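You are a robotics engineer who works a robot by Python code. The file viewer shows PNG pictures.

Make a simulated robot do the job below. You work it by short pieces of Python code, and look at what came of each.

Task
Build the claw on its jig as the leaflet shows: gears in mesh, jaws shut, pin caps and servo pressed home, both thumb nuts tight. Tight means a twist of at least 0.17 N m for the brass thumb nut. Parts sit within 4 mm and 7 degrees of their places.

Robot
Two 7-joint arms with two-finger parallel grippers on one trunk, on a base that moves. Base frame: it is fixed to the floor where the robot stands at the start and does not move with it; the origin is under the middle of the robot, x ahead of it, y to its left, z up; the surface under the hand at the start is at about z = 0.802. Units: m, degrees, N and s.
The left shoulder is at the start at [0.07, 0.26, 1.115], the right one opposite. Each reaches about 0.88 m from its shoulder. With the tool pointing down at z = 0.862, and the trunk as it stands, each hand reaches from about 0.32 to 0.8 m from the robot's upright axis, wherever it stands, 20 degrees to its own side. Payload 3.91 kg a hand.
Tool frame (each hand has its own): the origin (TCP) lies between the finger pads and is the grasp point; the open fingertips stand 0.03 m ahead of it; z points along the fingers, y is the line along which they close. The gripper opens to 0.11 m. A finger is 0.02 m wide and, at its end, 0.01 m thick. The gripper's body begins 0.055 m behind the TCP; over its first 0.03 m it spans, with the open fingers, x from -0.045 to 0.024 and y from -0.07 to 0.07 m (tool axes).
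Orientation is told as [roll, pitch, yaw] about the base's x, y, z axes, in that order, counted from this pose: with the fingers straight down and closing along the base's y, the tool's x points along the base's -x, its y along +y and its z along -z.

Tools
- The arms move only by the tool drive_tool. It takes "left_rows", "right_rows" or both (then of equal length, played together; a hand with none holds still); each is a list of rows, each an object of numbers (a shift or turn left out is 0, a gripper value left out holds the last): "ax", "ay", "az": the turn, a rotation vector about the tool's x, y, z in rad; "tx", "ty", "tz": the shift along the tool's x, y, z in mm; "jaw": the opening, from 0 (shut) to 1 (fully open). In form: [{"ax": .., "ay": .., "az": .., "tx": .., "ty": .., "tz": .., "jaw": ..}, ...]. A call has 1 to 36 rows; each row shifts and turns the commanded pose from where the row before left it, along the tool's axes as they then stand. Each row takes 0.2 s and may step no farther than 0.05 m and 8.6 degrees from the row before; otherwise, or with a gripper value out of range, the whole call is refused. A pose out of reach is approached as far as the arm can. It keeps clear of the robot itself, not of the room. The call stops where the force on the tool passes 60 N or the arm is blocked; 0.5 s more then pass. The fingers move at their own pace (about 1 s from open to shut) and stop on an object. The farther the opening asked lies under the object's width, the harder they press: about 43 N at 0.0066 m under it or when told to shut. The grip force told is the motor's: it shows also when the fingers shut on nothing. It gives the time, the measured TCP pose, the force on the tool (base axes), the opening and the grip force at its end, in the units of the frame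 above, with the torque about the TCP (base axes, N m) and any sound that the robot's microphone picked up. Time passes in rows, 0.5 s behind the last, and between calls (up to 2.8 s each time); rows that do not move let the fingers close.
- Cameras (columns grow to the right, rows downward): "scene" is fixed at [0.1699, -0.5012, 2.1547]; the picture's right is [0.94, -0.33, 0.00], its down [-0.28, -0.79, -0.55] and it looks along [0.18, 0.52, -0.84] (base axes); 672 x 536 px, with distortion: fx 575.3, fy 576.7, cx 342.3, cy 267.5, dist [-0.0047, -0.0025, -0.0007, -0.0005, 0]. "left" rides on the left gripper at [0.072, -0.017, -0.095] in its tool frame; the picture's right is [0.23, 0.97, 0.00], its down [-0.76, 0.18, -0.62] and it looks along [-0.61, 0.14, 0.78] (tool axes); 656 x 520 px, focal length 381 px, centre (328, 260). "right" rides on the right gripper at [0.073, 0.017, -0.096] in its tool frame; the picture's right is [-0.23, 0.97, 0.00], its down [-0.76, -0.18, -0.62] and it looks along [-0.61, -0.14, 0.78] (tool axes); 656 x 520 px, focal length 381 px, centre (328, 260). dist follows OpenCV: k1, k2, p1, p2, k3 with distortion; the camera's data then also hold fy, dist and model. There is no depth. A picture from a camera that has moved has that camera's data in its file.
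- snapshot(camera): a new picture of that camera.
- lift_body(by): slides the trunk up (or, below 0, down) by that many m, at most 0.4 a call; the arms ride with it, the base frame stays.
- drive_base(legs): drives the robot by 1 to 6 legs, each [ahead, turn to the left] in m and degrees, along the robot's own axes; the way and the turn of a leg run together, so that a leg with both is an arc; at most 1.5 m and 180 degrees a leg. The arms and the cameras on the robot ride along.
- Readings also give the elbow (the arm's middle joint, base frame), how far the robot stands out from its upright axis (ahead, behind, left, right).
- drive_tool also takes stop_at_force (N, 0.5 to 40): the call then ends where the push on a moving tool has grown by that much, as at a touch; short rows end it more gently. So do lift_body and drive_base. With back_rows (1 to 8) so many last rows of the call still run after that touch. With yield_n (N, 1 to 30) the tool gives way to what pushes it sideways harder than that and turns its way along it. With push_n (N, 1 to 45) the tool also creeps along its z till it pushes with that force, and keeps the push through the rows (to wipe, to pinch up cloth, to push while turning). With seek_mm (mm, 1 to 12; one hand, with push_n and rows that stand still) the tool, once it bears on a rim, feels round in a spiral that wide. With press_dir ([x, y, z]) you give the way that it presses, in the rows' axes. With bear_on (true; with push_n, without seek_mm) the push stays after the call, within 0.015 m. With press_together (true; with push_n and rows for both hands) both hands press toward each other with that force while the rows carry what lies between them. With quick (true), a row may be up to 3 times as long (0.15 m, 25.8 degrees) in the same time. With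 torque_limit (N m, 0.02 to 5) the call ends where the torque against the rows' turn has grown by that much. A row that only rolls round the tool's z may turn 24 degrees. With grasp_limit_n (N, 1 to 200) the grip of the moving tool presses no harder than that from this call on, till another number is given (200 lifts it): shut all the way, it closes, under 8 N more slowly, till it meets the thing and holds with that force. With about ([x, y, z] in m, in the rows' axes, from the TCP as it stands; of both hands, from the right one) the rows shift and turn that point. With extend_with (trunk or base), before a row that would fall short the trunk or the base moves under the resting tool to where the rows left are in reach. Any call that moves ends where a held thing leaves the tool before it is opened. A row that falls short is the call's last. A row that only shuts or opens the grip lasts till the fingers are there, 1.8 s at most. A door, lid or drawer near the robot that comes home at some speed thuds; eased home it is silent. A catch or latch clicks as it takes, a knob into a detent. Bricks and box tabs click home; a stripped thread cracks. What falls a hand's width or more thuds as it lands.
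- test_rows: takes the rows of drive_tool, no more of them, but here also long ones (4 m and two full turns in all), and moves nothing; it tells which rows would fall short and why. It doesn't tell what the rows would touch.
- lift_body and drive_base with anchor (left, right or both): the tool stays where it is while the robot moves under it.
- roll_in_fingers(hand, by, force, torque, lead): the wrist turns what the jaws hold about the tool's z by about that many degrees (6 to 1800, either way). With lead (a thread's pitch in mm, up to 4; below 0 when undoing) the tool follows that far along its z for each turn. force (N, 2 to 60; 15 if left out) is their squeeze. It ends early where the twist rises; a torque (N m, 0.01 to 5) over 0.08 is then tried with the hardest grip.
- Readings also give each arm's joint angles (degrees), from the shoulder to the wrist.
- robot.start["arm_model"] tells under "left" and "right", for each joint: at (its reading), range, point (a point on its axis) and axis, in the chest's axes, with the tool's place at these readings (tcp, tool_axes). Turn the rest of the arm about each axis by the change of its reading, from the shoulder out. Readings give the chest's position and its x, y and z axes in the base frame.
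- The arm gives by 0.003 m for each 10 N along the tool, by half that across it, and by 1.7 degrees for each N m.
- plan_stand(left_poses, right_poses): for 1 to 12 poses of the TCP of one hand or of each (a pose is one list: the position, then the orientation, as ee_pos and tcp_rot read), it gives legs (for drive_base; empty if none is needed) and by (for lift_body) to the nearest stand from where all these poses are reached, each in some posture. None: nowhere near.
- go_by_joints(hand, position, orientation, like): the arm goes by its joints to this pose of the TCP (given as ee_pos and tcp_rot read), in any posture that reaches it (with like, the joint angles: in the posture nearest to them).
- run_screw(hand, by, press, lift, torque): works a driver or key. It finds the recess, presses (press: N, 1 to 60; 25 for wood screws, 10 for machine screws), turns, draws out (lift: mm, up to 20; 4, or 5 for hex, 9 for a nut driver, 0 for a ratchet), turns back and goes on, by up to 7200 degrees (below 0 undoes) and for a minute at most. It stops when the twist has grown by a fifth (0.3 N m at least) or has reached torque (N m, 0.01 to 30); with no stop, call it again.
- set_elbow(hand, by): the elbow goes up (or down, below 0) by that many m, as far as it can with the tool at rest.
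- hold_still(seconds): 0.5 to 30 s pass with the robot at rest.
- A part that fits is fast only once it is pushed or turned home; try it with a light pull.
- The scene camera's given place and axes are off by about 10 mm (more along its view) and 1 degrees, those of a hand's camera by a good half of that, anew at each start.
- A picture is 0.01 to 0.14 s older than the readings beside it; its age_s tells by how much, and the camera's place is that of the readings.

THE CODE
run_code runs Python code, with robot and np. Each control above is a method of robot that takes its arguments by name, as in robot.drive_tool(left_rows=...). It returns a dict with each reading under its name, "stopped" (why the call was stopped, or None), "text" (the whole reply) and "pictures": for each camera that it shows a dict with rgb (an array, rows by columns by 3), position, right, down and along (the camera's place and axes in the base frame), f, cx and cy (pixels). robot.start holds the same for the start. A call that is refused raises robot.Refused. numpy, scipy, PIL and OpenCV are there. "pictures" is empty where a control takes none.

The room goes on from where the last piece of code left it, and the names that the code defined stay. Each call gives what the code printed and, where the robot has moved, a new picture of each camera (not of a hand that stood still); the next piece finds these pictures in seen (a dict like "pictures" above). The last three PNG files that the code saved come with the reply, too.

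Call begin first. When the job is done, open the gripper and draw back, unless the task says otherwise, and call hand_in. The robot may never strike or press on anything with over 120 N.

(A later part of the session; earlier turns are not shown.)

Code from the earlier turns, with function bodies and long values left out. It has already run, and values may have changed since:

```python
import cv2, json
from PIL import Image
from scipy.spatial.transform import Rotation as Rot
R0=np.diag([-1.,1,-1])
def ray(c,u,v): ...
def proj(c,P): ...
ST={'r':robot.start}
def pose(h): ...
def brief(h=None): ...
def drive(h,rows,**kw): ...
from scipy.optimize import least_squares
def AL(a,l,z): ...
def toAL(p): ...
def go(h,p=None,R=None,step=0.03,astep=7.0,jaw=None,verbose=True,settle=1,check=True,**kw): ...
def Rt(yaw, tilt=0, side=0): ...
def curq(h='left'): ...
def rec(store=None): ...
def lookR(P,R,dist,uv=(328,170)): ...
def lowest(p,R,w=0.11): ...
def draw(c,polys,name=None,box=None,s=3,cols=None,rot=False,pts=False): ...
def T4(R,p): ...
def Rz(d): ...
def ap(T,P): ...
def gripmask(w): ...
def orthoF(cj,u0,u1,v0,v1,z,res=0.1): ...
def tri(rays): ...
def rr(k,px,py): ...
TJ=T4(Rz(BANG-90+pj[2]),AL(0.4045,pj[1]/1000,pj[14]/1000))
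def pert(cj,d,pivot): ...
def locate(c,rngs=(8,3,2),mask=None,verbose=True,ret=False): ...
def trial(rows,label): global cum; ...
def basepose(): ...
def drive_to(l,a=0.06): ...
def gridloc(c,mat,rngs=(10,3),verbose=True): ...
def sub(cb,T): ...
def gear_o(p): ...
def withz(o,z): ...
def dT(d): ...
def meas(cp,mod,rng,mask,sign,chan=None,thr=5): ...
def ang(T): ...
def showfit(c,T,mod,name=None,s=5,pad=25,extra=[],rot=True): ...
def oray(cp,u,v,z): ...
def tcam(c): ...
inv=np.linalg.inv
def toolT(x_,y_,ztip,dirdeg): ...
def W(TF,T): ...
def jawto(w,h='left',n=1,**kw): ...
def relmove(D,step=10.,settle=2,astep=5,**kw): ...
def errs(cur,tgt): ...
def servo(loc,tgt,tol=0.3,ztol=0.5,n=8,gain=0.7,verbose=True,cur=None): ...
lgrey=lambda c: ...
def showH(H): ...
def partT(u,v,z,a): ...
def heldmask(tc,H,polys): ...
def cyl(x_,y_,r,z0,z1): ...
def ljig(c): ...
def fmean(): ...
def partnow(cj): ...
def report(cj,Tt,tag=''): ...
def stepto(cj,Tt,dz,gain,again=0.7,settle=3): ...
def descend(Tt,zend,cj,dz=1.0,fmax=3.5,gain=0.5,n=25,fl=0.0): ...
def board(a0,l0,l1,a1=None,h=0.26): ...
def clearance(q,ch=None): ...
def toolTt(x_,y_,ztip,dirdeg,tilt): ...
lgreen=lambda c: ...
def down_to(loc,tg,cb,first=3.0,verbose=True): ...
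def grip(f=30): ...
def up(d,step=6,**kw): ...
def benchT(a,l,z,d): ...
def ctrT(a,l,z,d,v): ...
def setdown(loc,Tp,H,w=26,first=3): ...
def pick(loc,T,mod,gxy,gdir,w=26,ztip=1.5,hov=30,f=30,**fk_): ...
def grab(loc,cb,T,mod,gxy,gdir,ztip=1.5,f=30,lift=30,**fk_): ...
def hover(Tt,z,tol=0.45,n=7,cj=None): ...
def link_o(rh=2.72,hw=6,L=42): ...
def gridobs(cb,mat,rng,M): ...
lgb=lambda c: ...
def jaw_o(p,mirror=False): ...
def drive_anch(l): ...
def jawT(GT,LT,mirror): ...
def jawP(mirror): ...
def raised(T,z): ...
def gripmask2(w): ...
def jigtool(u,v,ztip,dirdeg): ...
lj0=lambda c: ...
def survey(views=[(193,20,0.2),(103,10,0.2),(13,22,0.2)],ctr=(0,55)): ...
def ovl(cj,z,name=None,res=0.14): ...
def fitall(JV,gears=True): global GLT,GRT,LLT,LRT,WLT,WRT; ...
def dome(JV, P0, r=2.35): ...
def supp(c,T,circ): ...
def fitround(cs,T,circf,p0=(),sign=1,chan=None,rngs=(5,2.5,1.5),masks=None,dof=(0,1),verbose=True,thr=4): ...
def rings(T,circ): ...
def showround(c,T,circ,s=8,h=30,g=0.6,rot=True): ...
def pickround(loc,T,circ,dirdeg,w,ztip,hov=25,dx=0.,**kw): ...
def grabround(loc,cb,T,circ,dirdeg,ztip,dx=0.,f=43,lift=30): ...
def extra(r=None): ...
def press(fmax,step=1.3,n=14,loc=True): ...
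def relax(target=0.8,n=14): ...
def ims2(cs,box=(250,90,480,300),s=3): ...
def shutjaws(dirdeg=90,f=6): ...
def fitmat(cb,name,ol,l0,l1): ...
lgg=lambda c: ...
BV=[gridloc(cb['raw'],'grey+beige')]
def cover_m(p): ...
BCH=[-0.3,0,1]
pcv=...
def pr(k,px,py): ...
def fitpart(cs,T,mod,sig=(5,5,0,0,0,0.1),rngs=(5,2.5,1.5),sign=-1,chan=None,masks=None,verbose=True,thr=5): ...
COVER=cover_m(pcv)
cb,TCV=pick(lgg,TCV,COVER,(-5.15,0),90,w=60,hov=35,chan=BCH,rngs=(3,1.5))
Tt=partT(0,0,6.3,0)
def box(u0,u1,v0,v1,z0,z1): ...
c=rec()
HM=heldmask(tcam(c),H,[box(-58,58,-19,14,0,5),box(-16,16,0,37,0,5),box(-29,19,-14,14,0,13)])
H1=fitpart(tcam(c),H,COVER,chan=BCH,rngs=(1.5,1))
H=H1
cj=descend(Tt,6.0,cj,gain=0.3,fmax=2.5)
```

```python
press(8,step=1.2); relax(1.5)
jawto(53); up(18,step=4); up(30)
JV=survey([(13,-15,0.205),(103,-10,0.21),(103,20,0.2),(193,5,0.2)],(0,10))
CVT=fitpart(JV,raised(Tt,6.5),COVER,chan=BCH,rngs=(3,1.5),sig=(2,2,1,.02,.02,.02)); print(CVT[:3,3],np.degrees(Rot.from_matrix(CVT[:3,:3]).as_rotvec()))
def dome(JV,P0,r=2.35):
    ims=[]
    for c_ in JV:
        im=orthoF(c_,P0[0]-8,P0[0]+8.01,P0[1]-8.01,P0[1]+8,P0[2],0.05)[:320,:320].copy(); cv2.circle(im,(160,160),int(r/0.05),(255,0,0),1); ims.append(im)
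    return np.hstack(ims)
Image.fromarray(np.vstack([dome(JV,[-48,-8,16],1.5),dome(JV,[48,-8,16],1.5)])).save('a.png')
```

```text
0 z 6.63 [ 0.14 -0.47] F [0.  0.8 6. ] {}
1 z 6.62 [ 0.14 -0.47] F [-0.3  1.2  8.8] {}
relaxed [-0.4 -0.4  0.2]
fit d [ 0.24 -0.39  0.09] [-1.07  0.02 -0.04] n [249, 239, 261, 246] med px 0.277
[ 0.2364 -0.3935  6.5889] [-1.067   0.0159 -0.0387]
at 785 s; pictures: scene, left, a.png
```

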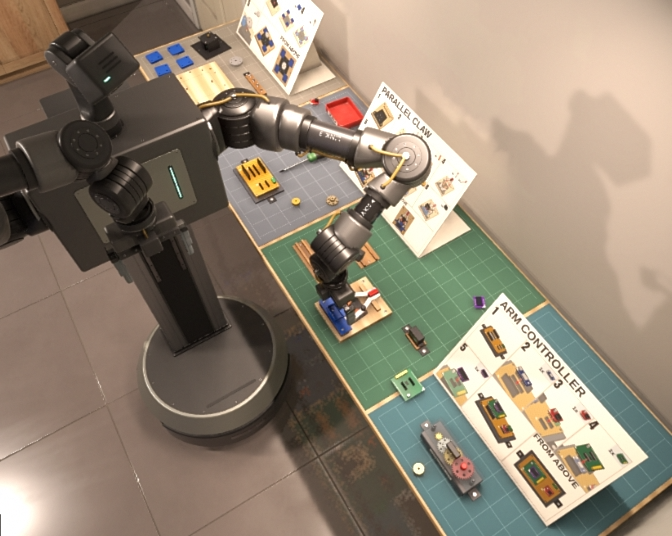

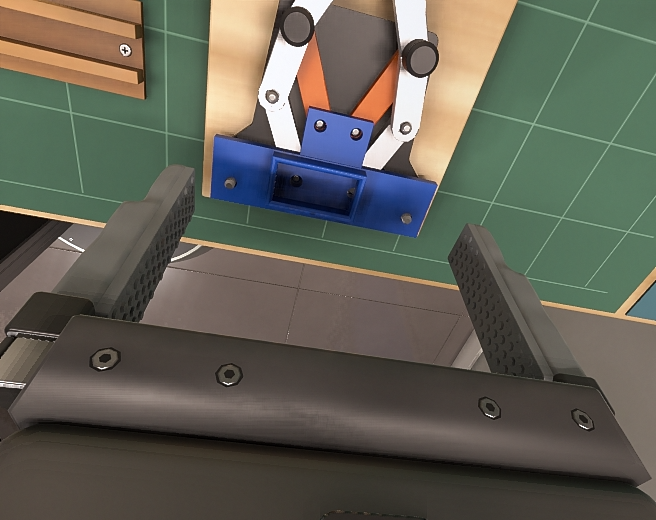

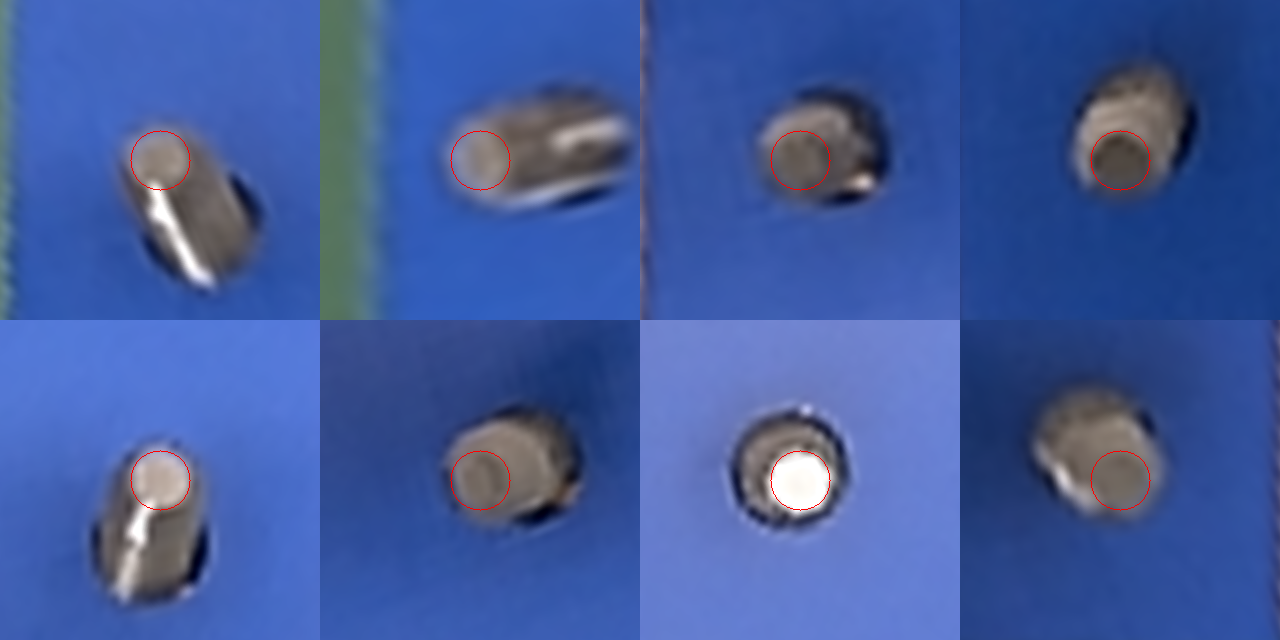

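```python
go('left',AL(0.50,0.12,0.95),Rt(110,0),verbose=False)
drive_to(0.86,0.088)
NV=[]
for yaw,tilt,dist in [(103,-28,0.21),(103,10,0.2),(20,-20,0.21)]:
    R=Rt(yaw,tilt); p=lookR(AL(0.507,0.493,0.807),R,dist,(328,160)); print(lowest(p,R),toAL(p)); assert lowest(p,R)>0.85
    go('left',p,R,settle=3,verbose=False,step=0.02,jaw=70/110); NV.append(gridloc(rec(),'grey'))
ims=[]
for cb in NV:
    u,v=proj(cb,[507,493,6]); ims.append(draw(cb,[],None,(int(u)-42,int(v)-42,int(u)+42,int(v)+42),6,rot=True))
Image.fromarray((255*(np.hstack(ims)/255.)**0.8).astype(np.uint8)).save('a.png')
```

```text
base [0.085 0.861 0.383] None
0.8521359029402765 [0.5058 0.4503 0.8833]
grid corr [ 0.24 -2.61 -0.9 ] [ 0.08 -0.06 -0.04] n 707 med 0.033
0.8525002118803702 [0.5048 0.5088 0.8838]
grid corr [ 0.2  -1.49  0.11] [ 0.1   0.06 -0.01] n 666 med 0.069
0.8569071027027235 [0.4754 0.4903 0.8885]
grid corr [ 0.76 -1.72 -0.07] [ 0.12  0.01 -0.01] n 792 med 0.044
at 798 s; pictures: scene, right, left, a.png
```

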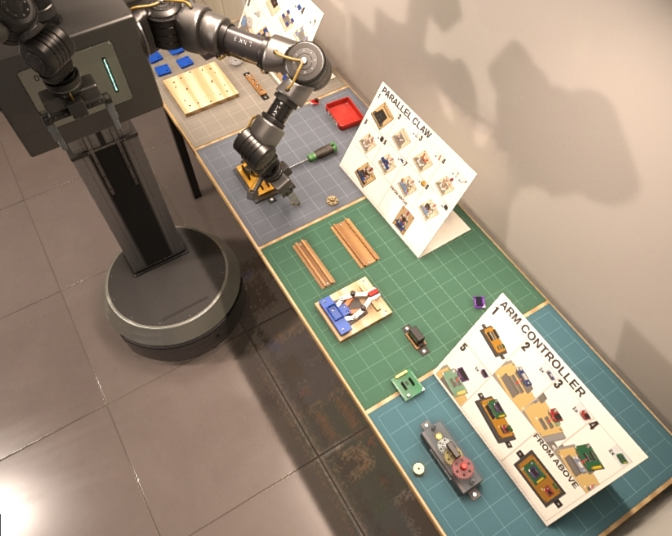

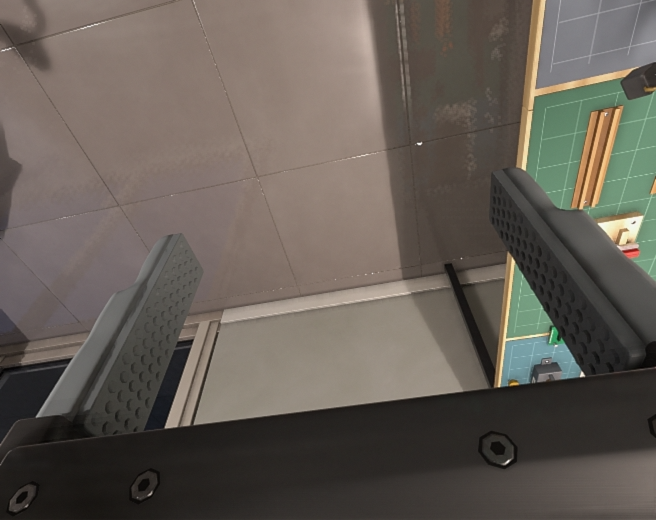

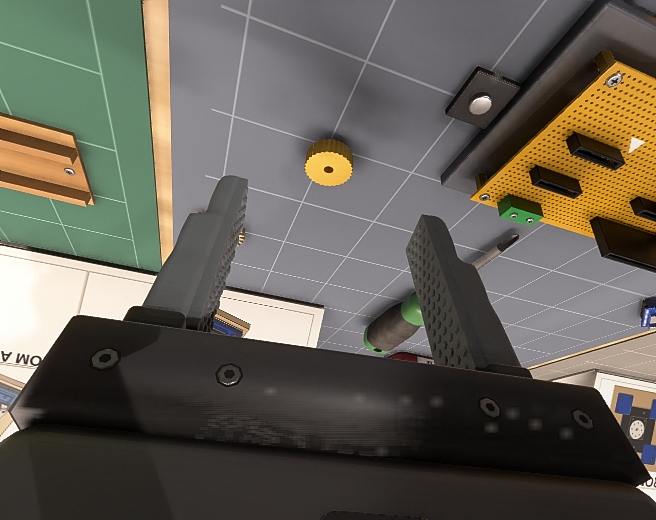

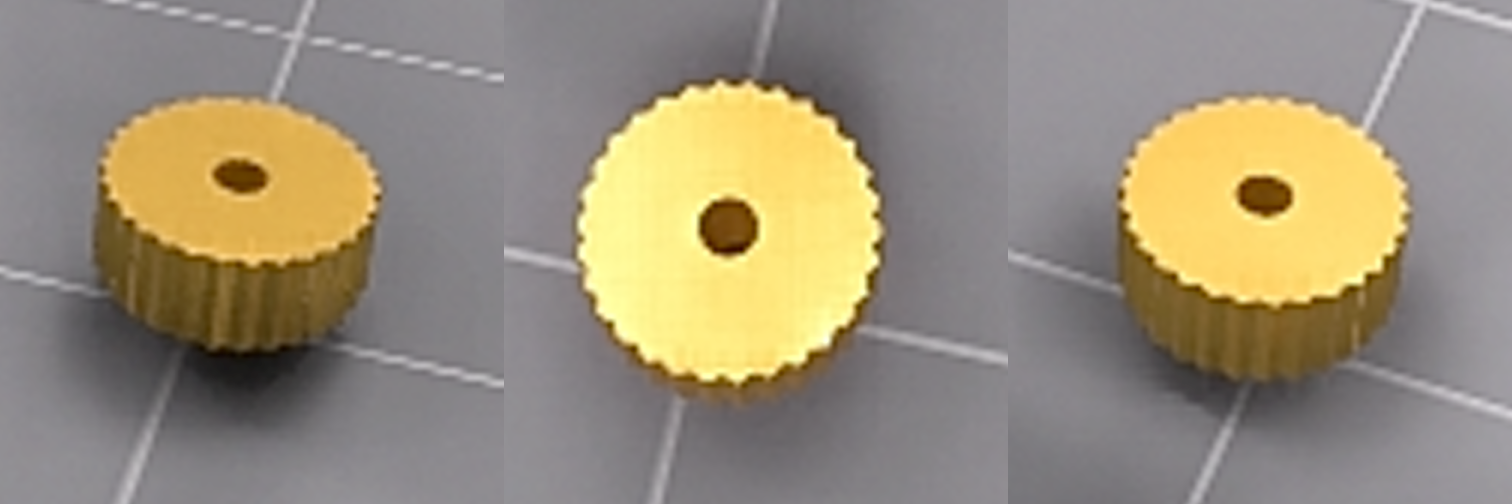

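```python
YCH=[1,0.3,-1.3]
P,e=tri([ray(c_,*( (proj(c_,[507,493,6]).astype(int)-42)+(504-np.array(px))/6.)) for c_,px in zip(NV,[(241,175),(728-504,227),(1265-1008,195)])]); print(P,e)
TN,pn=fitround(NV,T4(np.eye(3),[P[0],P[1],0]),lambda p:[(p[0],p[1]),(p[0],p[2])],(12.3,P[2]-10,P[2]),sign=-1,chan=YCH,rngs=(8,4,2,1.5)); print(TN[:3,3])
NUTC=[(pn[0],pn[1]),(pn[0],pn[2])]
Image.fromarray(np.hstack([showround(c_,TN,NUTC+[(2.4,pn[2])],s=6,h=42,g=0.5) for c_ in NV])).save('a.png')
```

```text
[505.4954 492.2781  14.2133] [0.03, 0.03, 0.04]
round [ 0.06  0.03 12.19  5.24 13.99] n [60, 51, 60] med 0.114
[505.5575 492.307    0.    ]
at 798 s; pictures: a.png
```

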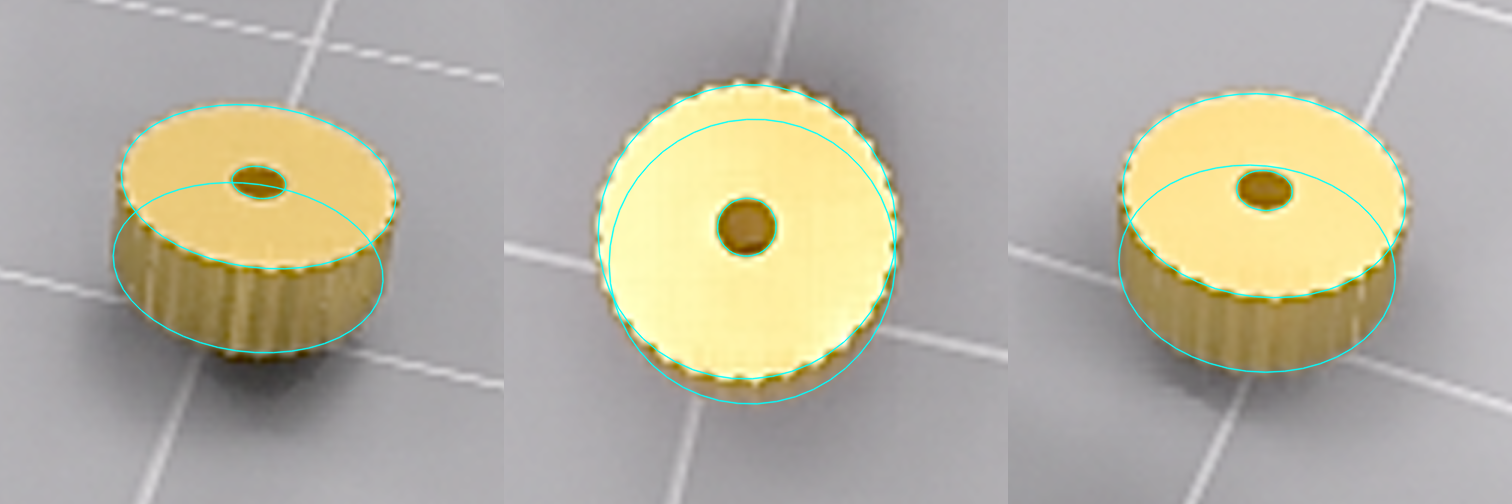

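```python
def down_fine(loc,tg,cb,tol=0.35,n=6):
    cb=down_to(loc,tg,cb)
    for i in range(n):
        e,a=errs(cb['T'],tg)
        if np.hypot(*e[:2])<tol and abs(e[2])<0.5: break
        relmove(inv(cb['T'])@T4(cb['T'][:3,:3],cb['T'][:3,3]+e*0.45),settle=3); cb=loc(rec()); print('  f',errs(cb['T'],tg)[0].round(2))
    return cb
NUTV=NUTC+[(2.4,14)]
def grabnut(loc,cb,T,dirdeg,f=20):
    g=T[:3,3]; cb=down_fine(loc,toolT(g[0],g[1],9.7,dirdeg),cb)
    grip(f); cb=loc(rec()); H=inv(cb['T'])@T4(Rz(dirdeg-90),T[:3,3]); showH(H); H[1,3]=0
    ims=[showround(tcam(cb['raw']),H,NUTV,h=55,s=5,g=0.7)]
    up(35,step=5); c=rec(); ims.append(showround(tcam(c),H,NUTV,h=55,s=5,g=0.7)); Image.fromarray(np.hstack(ims)).save('a.png'); return H
cb,T2=pickround(lgrey,TN,NUTC,20,40,9.7,hov=30,sign=-1,chan=YCH)
assert np.linalg.norm(T2[:3,3]-TN[:3,3])<1
H=grabnut(lgrey,cb,TN,20)
```

```text
round [ 0.07 -0.  ] n [58] med 0.125
[505.63 492.3    0.  ]
  e [-0.01 -1.06 -3.51] [-0.02  0.08 -0.1 ] [-0.21, -0.17, -0.24]
  e [ 0.57 -0.31 -0.5 ] [-0.01  0.09 -0.09] [0.08, -0.28, 0.14]
  f [ 0.48 -0.22 -0.55]
  f [ 0.12 -0.44  0.19]
  f [ 0.02 -0.28  0.37]
left [0.3818 0.5948 0.8416] [ 0.  -0.1 33. ] F [0.3, 0.0, 0.2] T [0.0, 0.03, -0.02] w 0.0235 g 20.9 J [80.7, 61.4, -121.2, 112.6, -54.4, -18.4, -113.7]
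in tool [ 0.39 -0.15 39.18] rot [0.02 0.1  0.07]
at 809 s; pictures: scene, left, a.png
```

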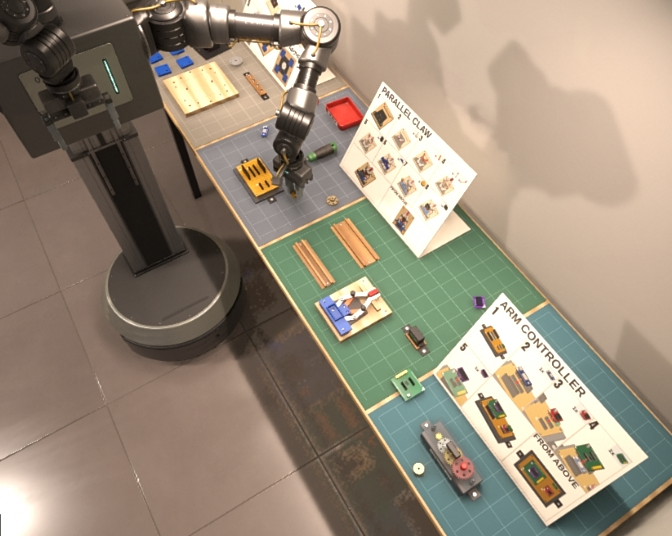

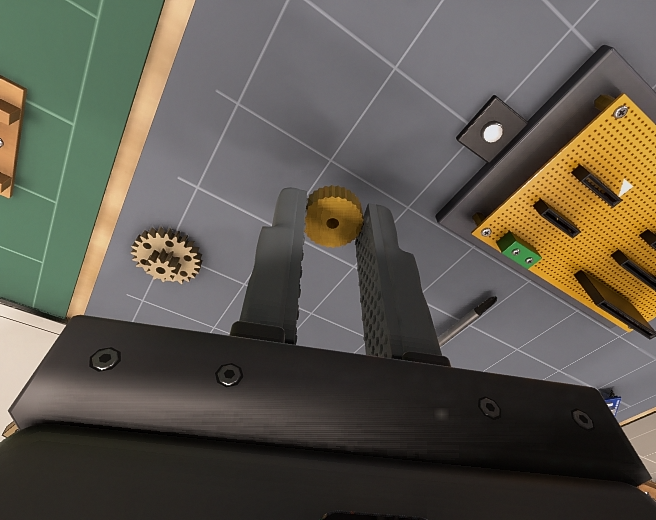

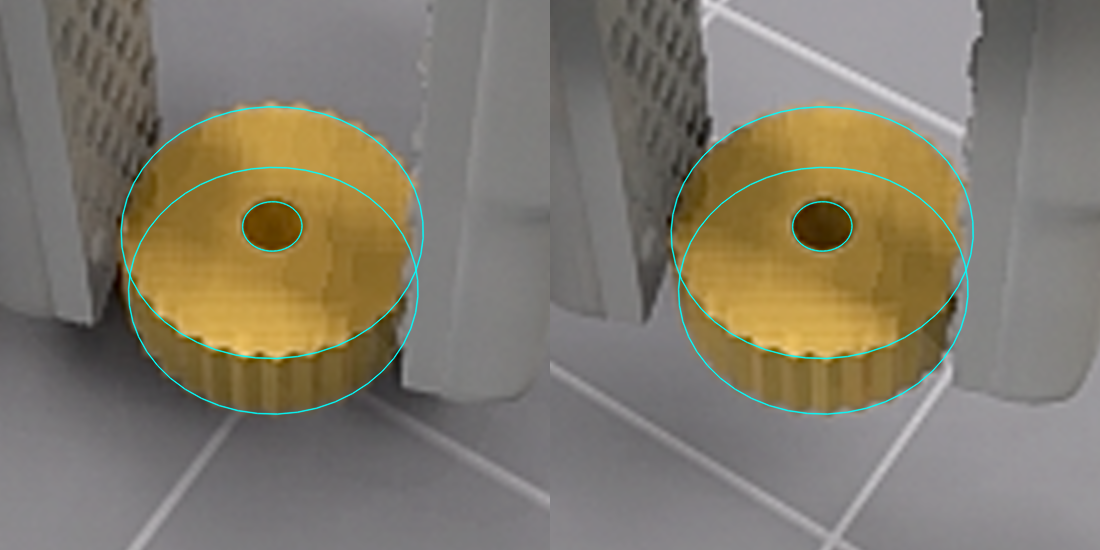

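```python
up(60,step=20)
go('left',AL(0.45,0.5,0.96),Rt(130,0),verbose=False)
drive_to(0.47,0.088)
go('left',AL(0.42,0.13,0.94),Rt(250,0),verbose=False)
Tt=partT(-48,-8,11.6,240)
go('left',*W(TJ,raised(Tt,35)@inv(H)),settle=3)
c=rec(); HM=heldmask(tcam(c),H,[cyl(0,0,13,0,14)]); cj=locate(c,mask=HM)
cj=hover(Tt,17.5,cj=cj)
cj=descend(Tt,11.6,cj,gain=0.3,fmax=2.0,dz=0.8)
Image.fromarray(showround(tcam(cj['raw']),H,NUTV,h=70,s=5,g=0.7)).save('a.png')
```

```text
base [0.087 0.467 0.183] None
left [0.3546 0.2248 0.8956] [   0.    -0.3 -107.3] F [-0.5, 0.3, 0.7] T [0.03, -0.01, -0.01] w 0.0235 g 20.9 J [80.5, 49.3, -115.0, 132.6, -69.1, -26.2, 139.3]
loc corr [-0.69  0.11 -0.15] [-0.02 -0.06  0.03] n 150 367 med 0.063
hover z 34.88 exy [ 0.85 -0.12] ea [0.12 0.23 0.28] F [-0.2 -0.  -0.5] M [0.03, -0.01, -0.01]
hover z 21.34 exy [-0.59 -0.79] ea [-0.15 -0.21 -0.24] F [ 0.2  0.3 -0.3] M [0.0, 0.01, -0.02]
hover z 20.05 exy [-0.71 -1.03] ea [-0.14 -0.21 -0.25] F [-0.3 -0.3 -0.6] M [0.0, 0.0, -0.01]
hover z 18.76 exy [-0.3 -0.3] ea [-0.13 -0.2  -0.24] F [-0.3 -0.1 -0.5] M [-0.02, -0.03, -0.01]
hover z 18.49 exy [-0.52 -0.3 ] ea [0.14 0.21 0.26] F [-0.   0.   0.2] M [0.05, -0.03, 0.0]
hover z 17.92 exy [ 0.59 -0.31] ea [0.15 0.2  0.27] F [-0.   0.1 -0.2] M [-0.02, 0.03, 0.01]
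hover z 17.21 exy [-0.32 -0.29] ea [-0.12 -0.22 -0.25] F [-0.5  0.  -0.4] M [0.02, 0.01, 0.0]
down z 16.75 exy [-0.68 -0.3 ] ea [ 0.03 -0.03  0.07] F [-0.3  0.1 -0.4] M [-0.02, -0.03, 0.02]
down z 15.95 exy [-0.19  0.11] ea [ 0.04 -0.03  0.06] F [-0.5  0.1 -0.4] M [0.02, 0.0, -0.01]
down z 14.55 exy [ 0.06 -0.15] ea [0.07 0.04 0.04] F [ 0.8 -0.7 -0.5] M [-0.03, 0.01, 0.03]
down z 14.54 exy [ 0.07 -0.14] ea [-0.    0.04  0.04] F [1.5 1.3 0.9] M [-0.03, 0.01, 0.02]
down z 14.53 exy [ 0.07 -0.13] ea [-0.03  0.05  0.04] F [1.6 2.6 4. ] M [-0.03, -0.06, -0.01]
force
at 835 s; pictures: scene, right, left, a.png
```

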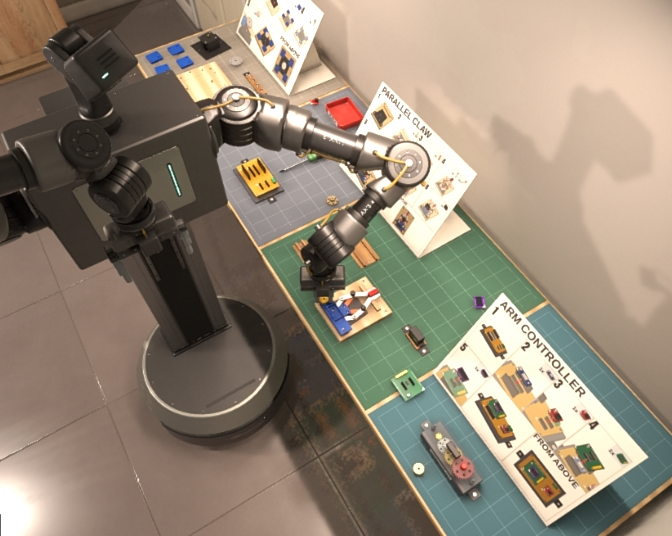

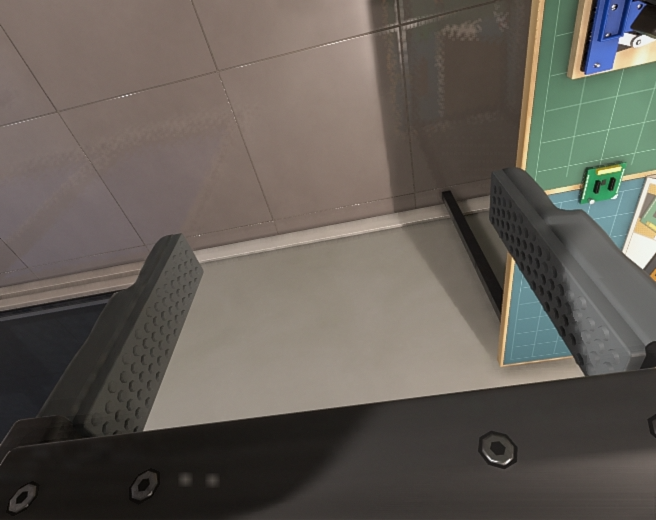

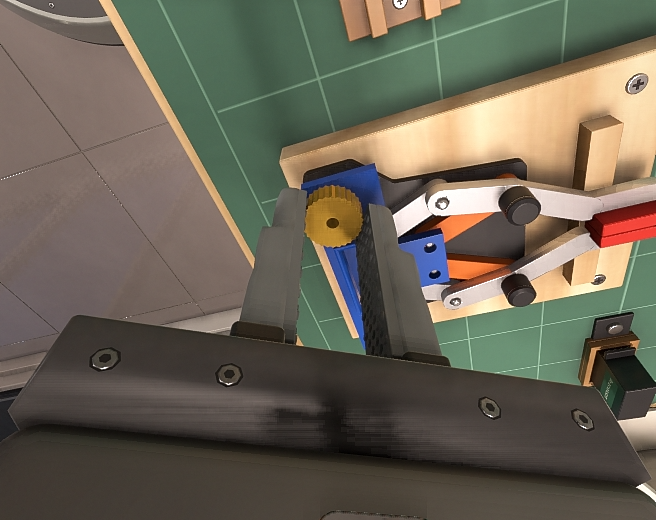

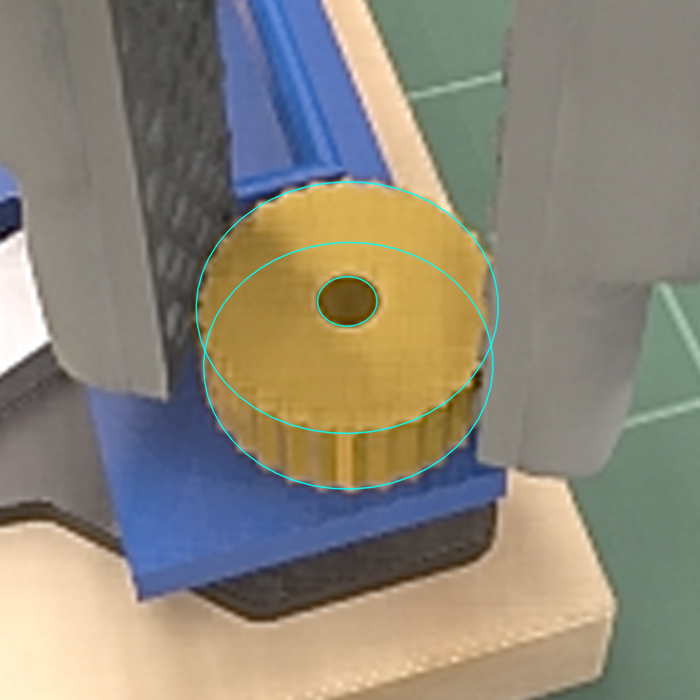

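```python
def tz_(): 
    r=ST['r']; return r['left_torque'][2]
def turnrows(deg,per=8.,dz=0.,ctr=(0,0),dxy=(0,0)):
    n=int(np.ceil(abs(deg)/per)); a=np.radians(deg/n); c_=np.array([ctr[0],ctr[1],0.]); t=c_-Rz(deg/n)@c_
    rows=[]
    for i in range(n):
        d=Rz(-i*deg/n)@np.array([dxy[0],dxy[1],0])/n
        rows.append(dict(az=float(a),tx=float(t[0]+d[0]),ty=float(t[1]+d[1]),tz=float(dz/n)))
    return rows
def stroke(total,step=40,fz=3.0,pitch=0.8,tlim=0.08):
    done=0
    while done<total-1:
        d=min(step,total-done); F=fmean(); p,R=pose('left'); Ft=R.T@TJ[:3,:3]@F
        dz=pitch*d/360+np.clip((fz-F[2])*0.15,-0.6,0.5); dxy=np.clip(Ft[:2]*0.08,-0.3,0.3)
        r=drive('left',turnrows(d,dz=dz,ctr=H[:2,3],dxy=dxy)+[{},{},{}],torque_limit=tlim); done+=d
        cj=ljig(rec()); P=partnow(cj)
        print(done,'z',round(P[2,3],2),P[:2,3].round(2),'ang',round(ang(P),1),'F',fmean().round(1),'Tz',tz_(),'J7',curq()[6],r['stopped'],extra())
        if r['stopped'] or abs(tz_())>0.09: break
    return cj
cj=stroke(280)
```

```text
40 z 14.47 [-47.97  -7.9 ] ang -159.9 F [-0.2  3.2  3.7] Tz 0.01 J7 96.8 None {}
80 z 14.49 [-47.78  -7.96] ang 160.1 F [-0.   0.1  3.2] Tz 0.04 J7 56.4 None {}
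120 z 14.35 [-47.78  -8.1 ] ang 120.0 F [0.  0.6 3.5] Tz 0.01 J7 16.1 None {}
160 z 14.28 [-47.83  -8.11] ang 79.9 F [ 1.6 -0.5  3.4] Tz 0.02 J7 -24.1 None {}
200 z 14.11 [-47.97  -8.25] ang 40.1 F [ 2.1 -0.7  3.5] Tz 0.03 J7 -64.1 None {}
240 z 14.08 [-48.11  -8.11] ang -0.2 F [ 0.9 -2.8  0.2] Tz 0.0 J7 -103.9 None {}
280 z 13.93 [-48.18  -8.01] ang -40.1 F [ 0.5 -0.7  3.7] Tz 0.01 J7 -144.1 None {}
at 847 s; pictures: scene, left
```

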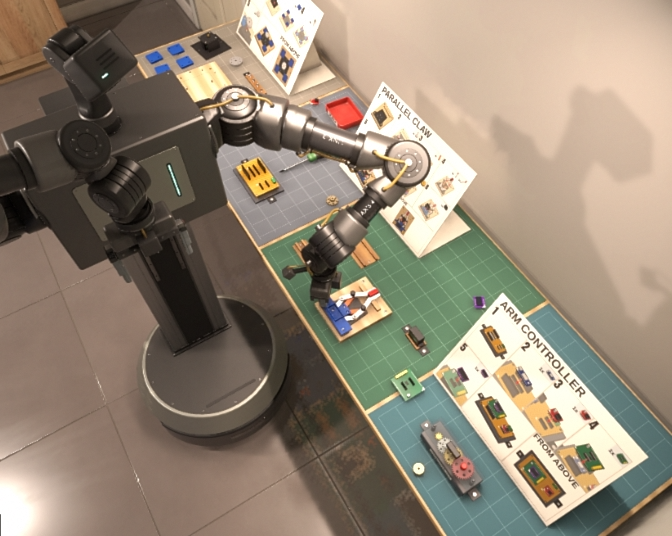

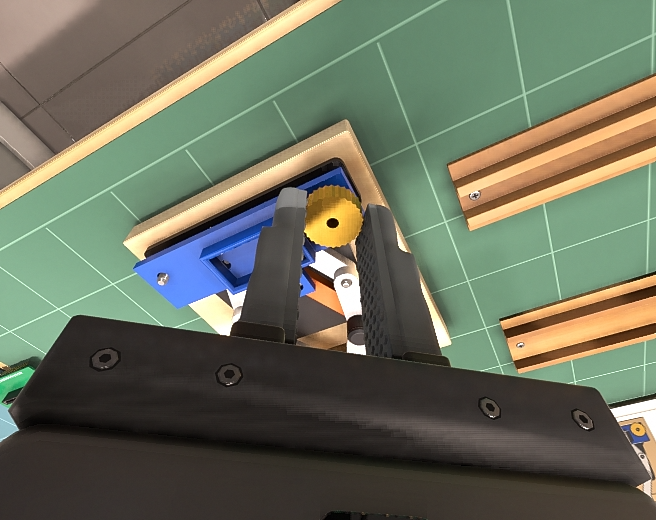

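```python
def regrip(stud,zn,angle0=242,f=20,hz=40.3):
    global H
    relax(1.5)
    jawto(33); cj=ljig(rec())
    tgt=T4(Rz(angle0+90)@R0,[stud[0],stud[1],zn+hz])
    cur=(np.degrees(np.arctan2(-cj['T'][1,0],-cj['T'][0,0]))-90)
    j7=curq()[6]; back=(angle0-cur)%360
    assert j7+back<166,(j7,back)
    if cj['T'][2,3]<zn+hz-0.3: up(zn+hz-cj['T'][2,3])
    n=int(np.ceil(back/22)); r=drive('left',[dict(az=-float(np.radians(back/n)))]*n+[{},{},{}]); assert not r['stopped'],r['stopped']
    cj=ljig(rec())
    for i in range(6):
        e,a=errs(cj['T'],tgt)
        if np.hypot(*e[:2])<0.4 and abs(e[2])<0.5: break
        relmove(inv(cj['T'])@T4(Rot.from_rotvec(np.radians(a)*0.5).as_matrix()@cj['T'][:3,:3],cj['T'][:3,3]+e*0.5),settle=3); cj=ljig(rec())
    print('regrip err',errs(cj['T'],tgt)[0].round(2))
    drive('left',[dict(jaw=0),{},{},{}],grasp_limit_n=f); cj=ljig(rec())
    H=inv(cj['T'])@partT(stud[0],stud[1],zn,angle0); H[1,3]=0; showH(H); print('w',ST['r']['left_width'],ST['r']['left_finger_force'],'F',fmean().round(1),'tip z',round(cj['T'][2,3]-30.75,2))
    return cj
SL=(-48,-8); zn=13.93
cj=regrip(SL,zn)
im1=showround(cj,partT(*SL,zn,0),NUTV,h=60,s=5,g=0.7)
cj=stroke(288,step=72); zn=partnow(cj)[2,3]
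cj=regrip(SL,zn)
im2=showround(cj,partT(*SL,zn,0),NUTV,h=60,s=5,g=0.7)
cj=stroke(288,step=72); zn=partnow(cj)[2,3]
Image.fromarray(np.hstack([im1,im2])).save('a.png')
```

```text
relaxed [-0.7 -2.9  0.4]
regrip err [-0.13  0.1   0.19]
in tool [ 0.48  0.   39.89] rot [-0.06 -0.02 -0.06]
w 0.0241 20.5 F [-0.3 -0.5  0.1] tip z 23.07
72 z 13.89 [-47.86  -8.09] ang 169.6 F [ 1.7 -1.5  2.9] Tz 0.01 J7 65.6 None {}
144 z 13.66 [-47.96  -8.19] ang 97.6 F [1.5 2.9 1.3] Tz 0.01 J7 -6.0 None {}
216 z 13.49 [-48.14  -8.04] ang 25.8 F [1.  2.2 0.1] Tz -0.04 J7 -78.2 None {}
288 z 13.3 [-48.07  -7.9 ] ang -46.4 F [-0.6  0.4  3.3] Tz 0.02 J7 -150.9 None {}
relaxed [-1.  -0.2 -0. ]
regrip err [ 0.23 -0.04  0.43]
in tool [-0.08  0.   39.69] rot [-0.13 -0.02  0.05]
w 0.0238 16.9 F [-0.3 -0.6 -0.1] tip z 22.25
72 z 13.29 [-47.87  -8.09] ang 169.9 F [0.9 2.  0.1] Tz 0.01 J7 65.6 None {}
144 z 13.07 [-47.96  -8.14] ang 97.7 F [1.  2.3 0.3] Tz -0.04 J7 -6.6 None {}
216 z 12.86 [-48.1   -8.02] ang 25.6 F [1.3 2.7 4.8] Tz 0.07 J7 -78.5 None {}
288 z 12.66 [-47.99  -7.89] ang -46.4 F [0.6 2.8 0.2] Tz 0.0 J7 -149.8 None {}
at 889 s; pictures: scene, left, a.png
```

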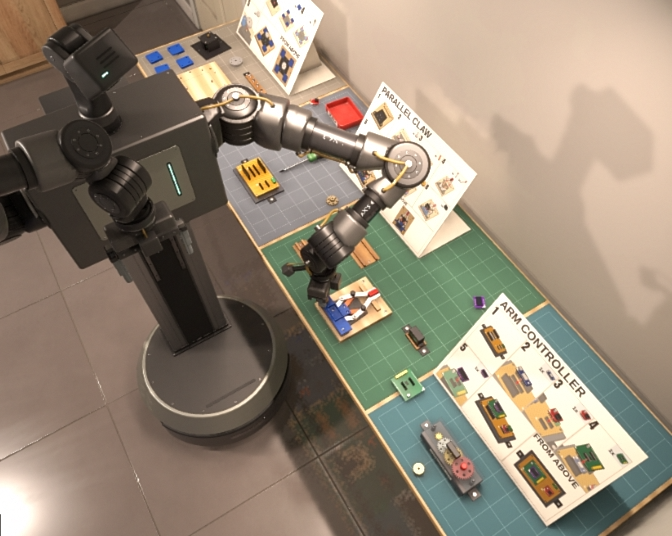

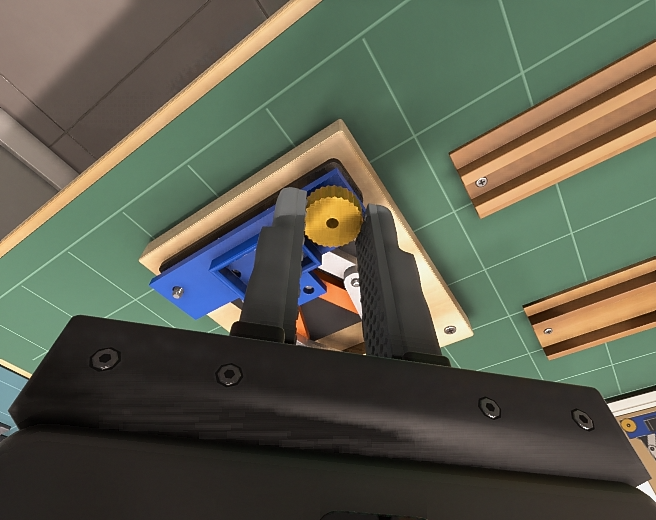

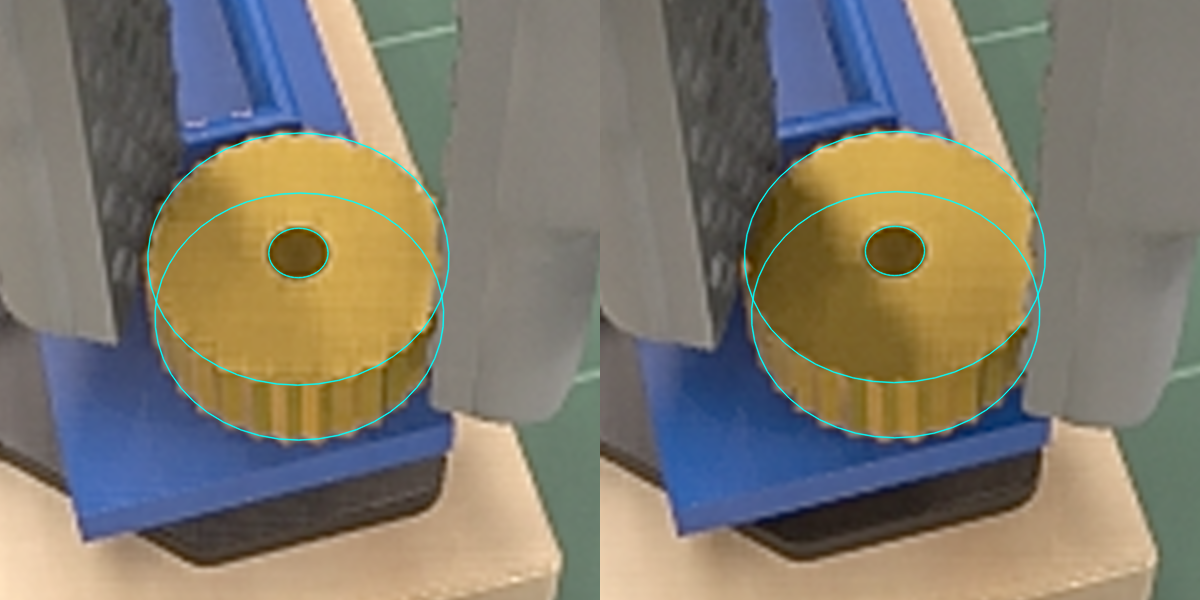

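```python
import inspect
print(brief('left'))
```

```text
left [0.3557 0.2248 0.8736] [ -0.1  -0.4 -33.4] F [3.3, -0.3, 1.0] T [-0.05, -0.05, 0.0] w 0.0238 g 17.1 J [78.0, 48.3, -116.9, 129.2, -65.8, -28.7, -149.8]
None
at 889 s; pictures: none, as the robot has not moved
```

```python
print(zn)
cj=regrip(SL,zn)
cj=stroke(288,step=72); zn=partnow(cj)[2,3]; print(zn)
```

```text
12.662551968515267
relaxed [0.6 2.8 0.2]
regrip err [-0.12  0.15  0.09]
in tool [ 0.22  0.   40.09] rot [ 0.18 -0.01 -0.18]
w 0.024 20.7 F [-0.1  0.1  0.3] tip z 22.0
72 z 12.63 [-47.81  -8.08] ang 169.9 F [-0.1  0.8  3.4] Tz 0.03 J7 65.2 None {}
144 z 12.43 [-47.97  -8.19] ang 98.0 F [0.1 0.  3.2] Tz 0.01 J7 -6.6 None {}
216 z 12.19 [-48.08  -8.08] ang 25.9 F [-0.8 -0.1  0.4] Tz -0.03 J7 -78.8 None {}
288 z 11.99 [-48.05  -7.96] ang -46.1 F [0.3 2.2 3.4] Tz 0.04 J7 -151.4 None {}
11.990567772814018
at 906 s; pictures: scene
```

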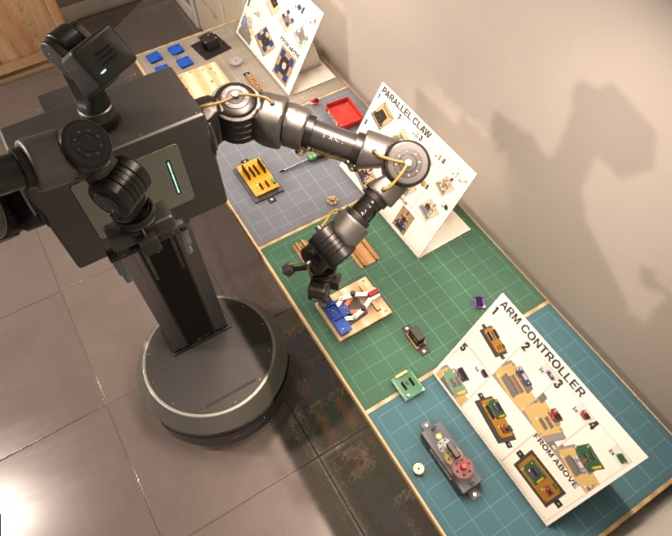

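```python
cj=regrip(SL,zn)
cj=stroke(288,step=36); zn=partnow(cj)[2,3]; print(zn)
```

```text
relaxed [0.4 2.3 0.8]
regrip err [ 0.2   0.01 -0.07]
in tool [ 0.02  0.   40.  ] rot [-0.1   0.03 -0.02]
w 0.0235 19.7 F [-0.3 -0.4 -0. ] tip z 21.24
36 z 11.91 [-47.97  -8.04] ang -154.2 F [-0.1  0.1  3.8] Tz 0.04 J7 101.2 None {}
72 z 11.94 [-47.88  -8.04] ang 170.1 F [-0.  -0.1  0.4] Tz -0.08 J7 65.7 None {}
108 z 11.8 [-47.87  -8.11] ang 133.8 F [0.8 1.7 3.8] Tz 0.02 J7 29.7 None {}
144 z 11.72 [-47.95  -8.11] ang 97.8 F [-0.1 -0.3  0.7] Tz -0.06 J7 -6.9 None {}
180 z 11.38 [-48.13  -8.16] ang 61.7 F [-0.1  0.2  3.3] Tz -0.01 J7 -43.2 None {}
216 z 11.25 [-48.13  -8.02] ang 25.7 F [1.5 2.1 1.2] Tz 0.01 J7 -78.8 None {}
252 z 11.05 [-48.16  -8.17] ang -10.1 F [1.2 3.2 4.1] Tz 0.07 J7 -114.7 None {}
288 z 10.93 [-48.2   -8.03] ang -45.8 F [0.6 0.1 3.8] Tz -0.01 J7 -150.8 None {}
10.93256306751534
at 935 s; pictures: scene
```

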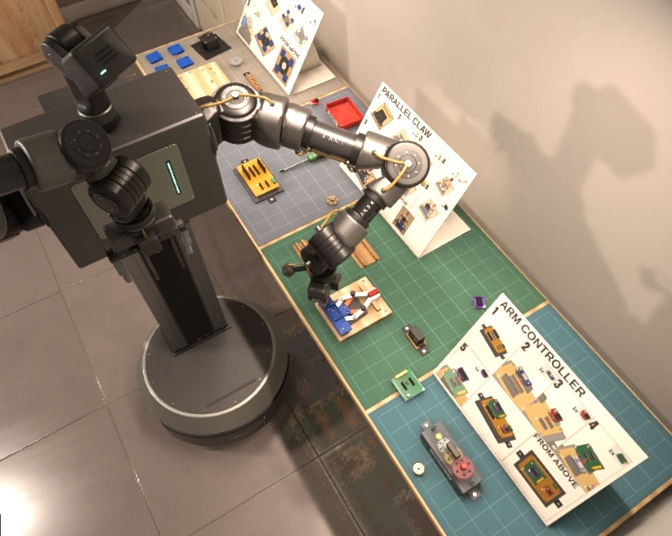

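```python
print(NUTC, NUTV)
c=rec(); Image.fromarray(c['rgb']).resize((1312,1040),Image.LANCZOS).save('a.png')
```

```text
[(np.float64(12.192743013554665), np.float64(5.240659949208808)), (np.float64(12.192743013554665), np.float64(13.986762375867553))] [(np.float64(12.192743013554665), np.float64(5.240659949208808)), (np.float64(12.192743013554665), np.float64(13.986762375867553)), (2.4, 14)]
at 935 s; pictures: a.png
```

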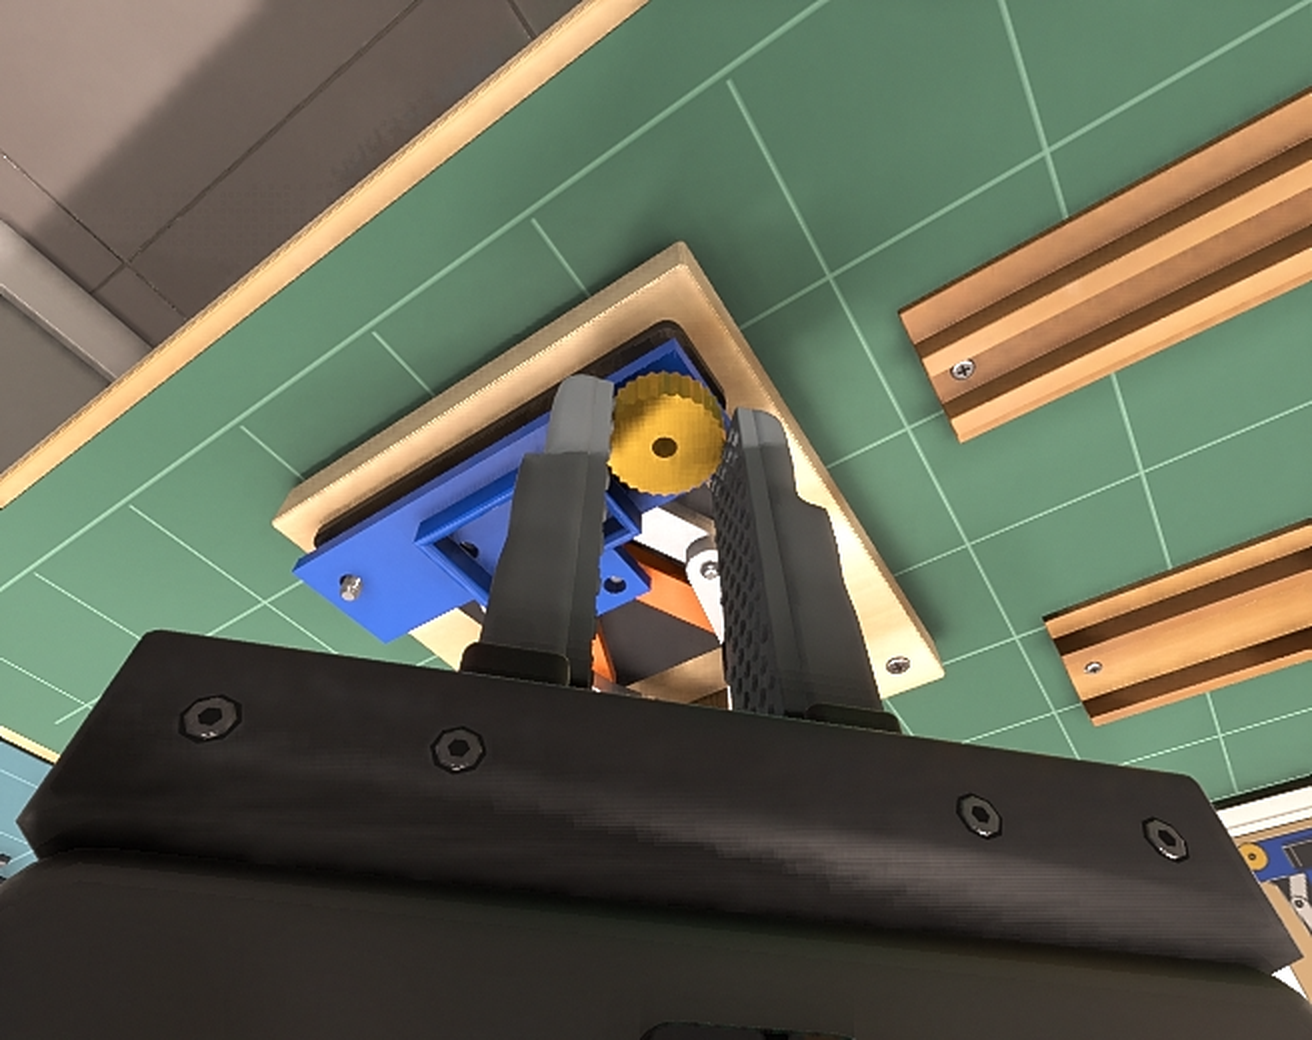

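```python
relax(1.5); jawto(36); up(25,step=5)
cj=ljig(rec()); print(cj['T'][:3,3].round(1))
r=drive('left',[dict(az=-float(np.radians(20)))]*3+[{},{},{}]); brief('left')
jawto(70)
c1=lj0(rec())
YCH_=YCH
Tn,_=fitround(c1,partT(-48,-8,11.6,0),lambda p:NUTC,dof=(2,),sign=-1,chan=YCH,rngs=(3,2,1.5)); print(Tn[:3,3].round(2))
Tn2,_=fitround(c1,partT(-48,-8,11.6,0),lambda p:NUTC,dof=(0,1,2),sign=-1,chan=YCH,rngs=(3,2,1.5)); print(Tn2[:3,3].round(2))
Image.fromarray(showround(c1,Tn,NUTV,h=50,s=8,g=0.7)).save('a.png')
```

```text
relaxed [-0.3 -0.7  0.9]
[-49.1  -8.4  76.4]
left [0.3551 0.2252 0.8973] [ 0.1 -0.1 26.9] F [0.5, -0.4, 0.2] T [-0.01, 0.02, 0.02] w 0.0355 g 0.1 J [80.9, 48.7, -117.0, 131.6, -67.4, -26.4, -87.3]
round [-0.56] n [59] med 0.164
[-48.    -8.    11.04]
round [ 0.01 -0.11 -0.37] n [59] med 0.152
[-47.99  -8.11  11.23]
at 940 s; pictures: scene, left, a.png
```

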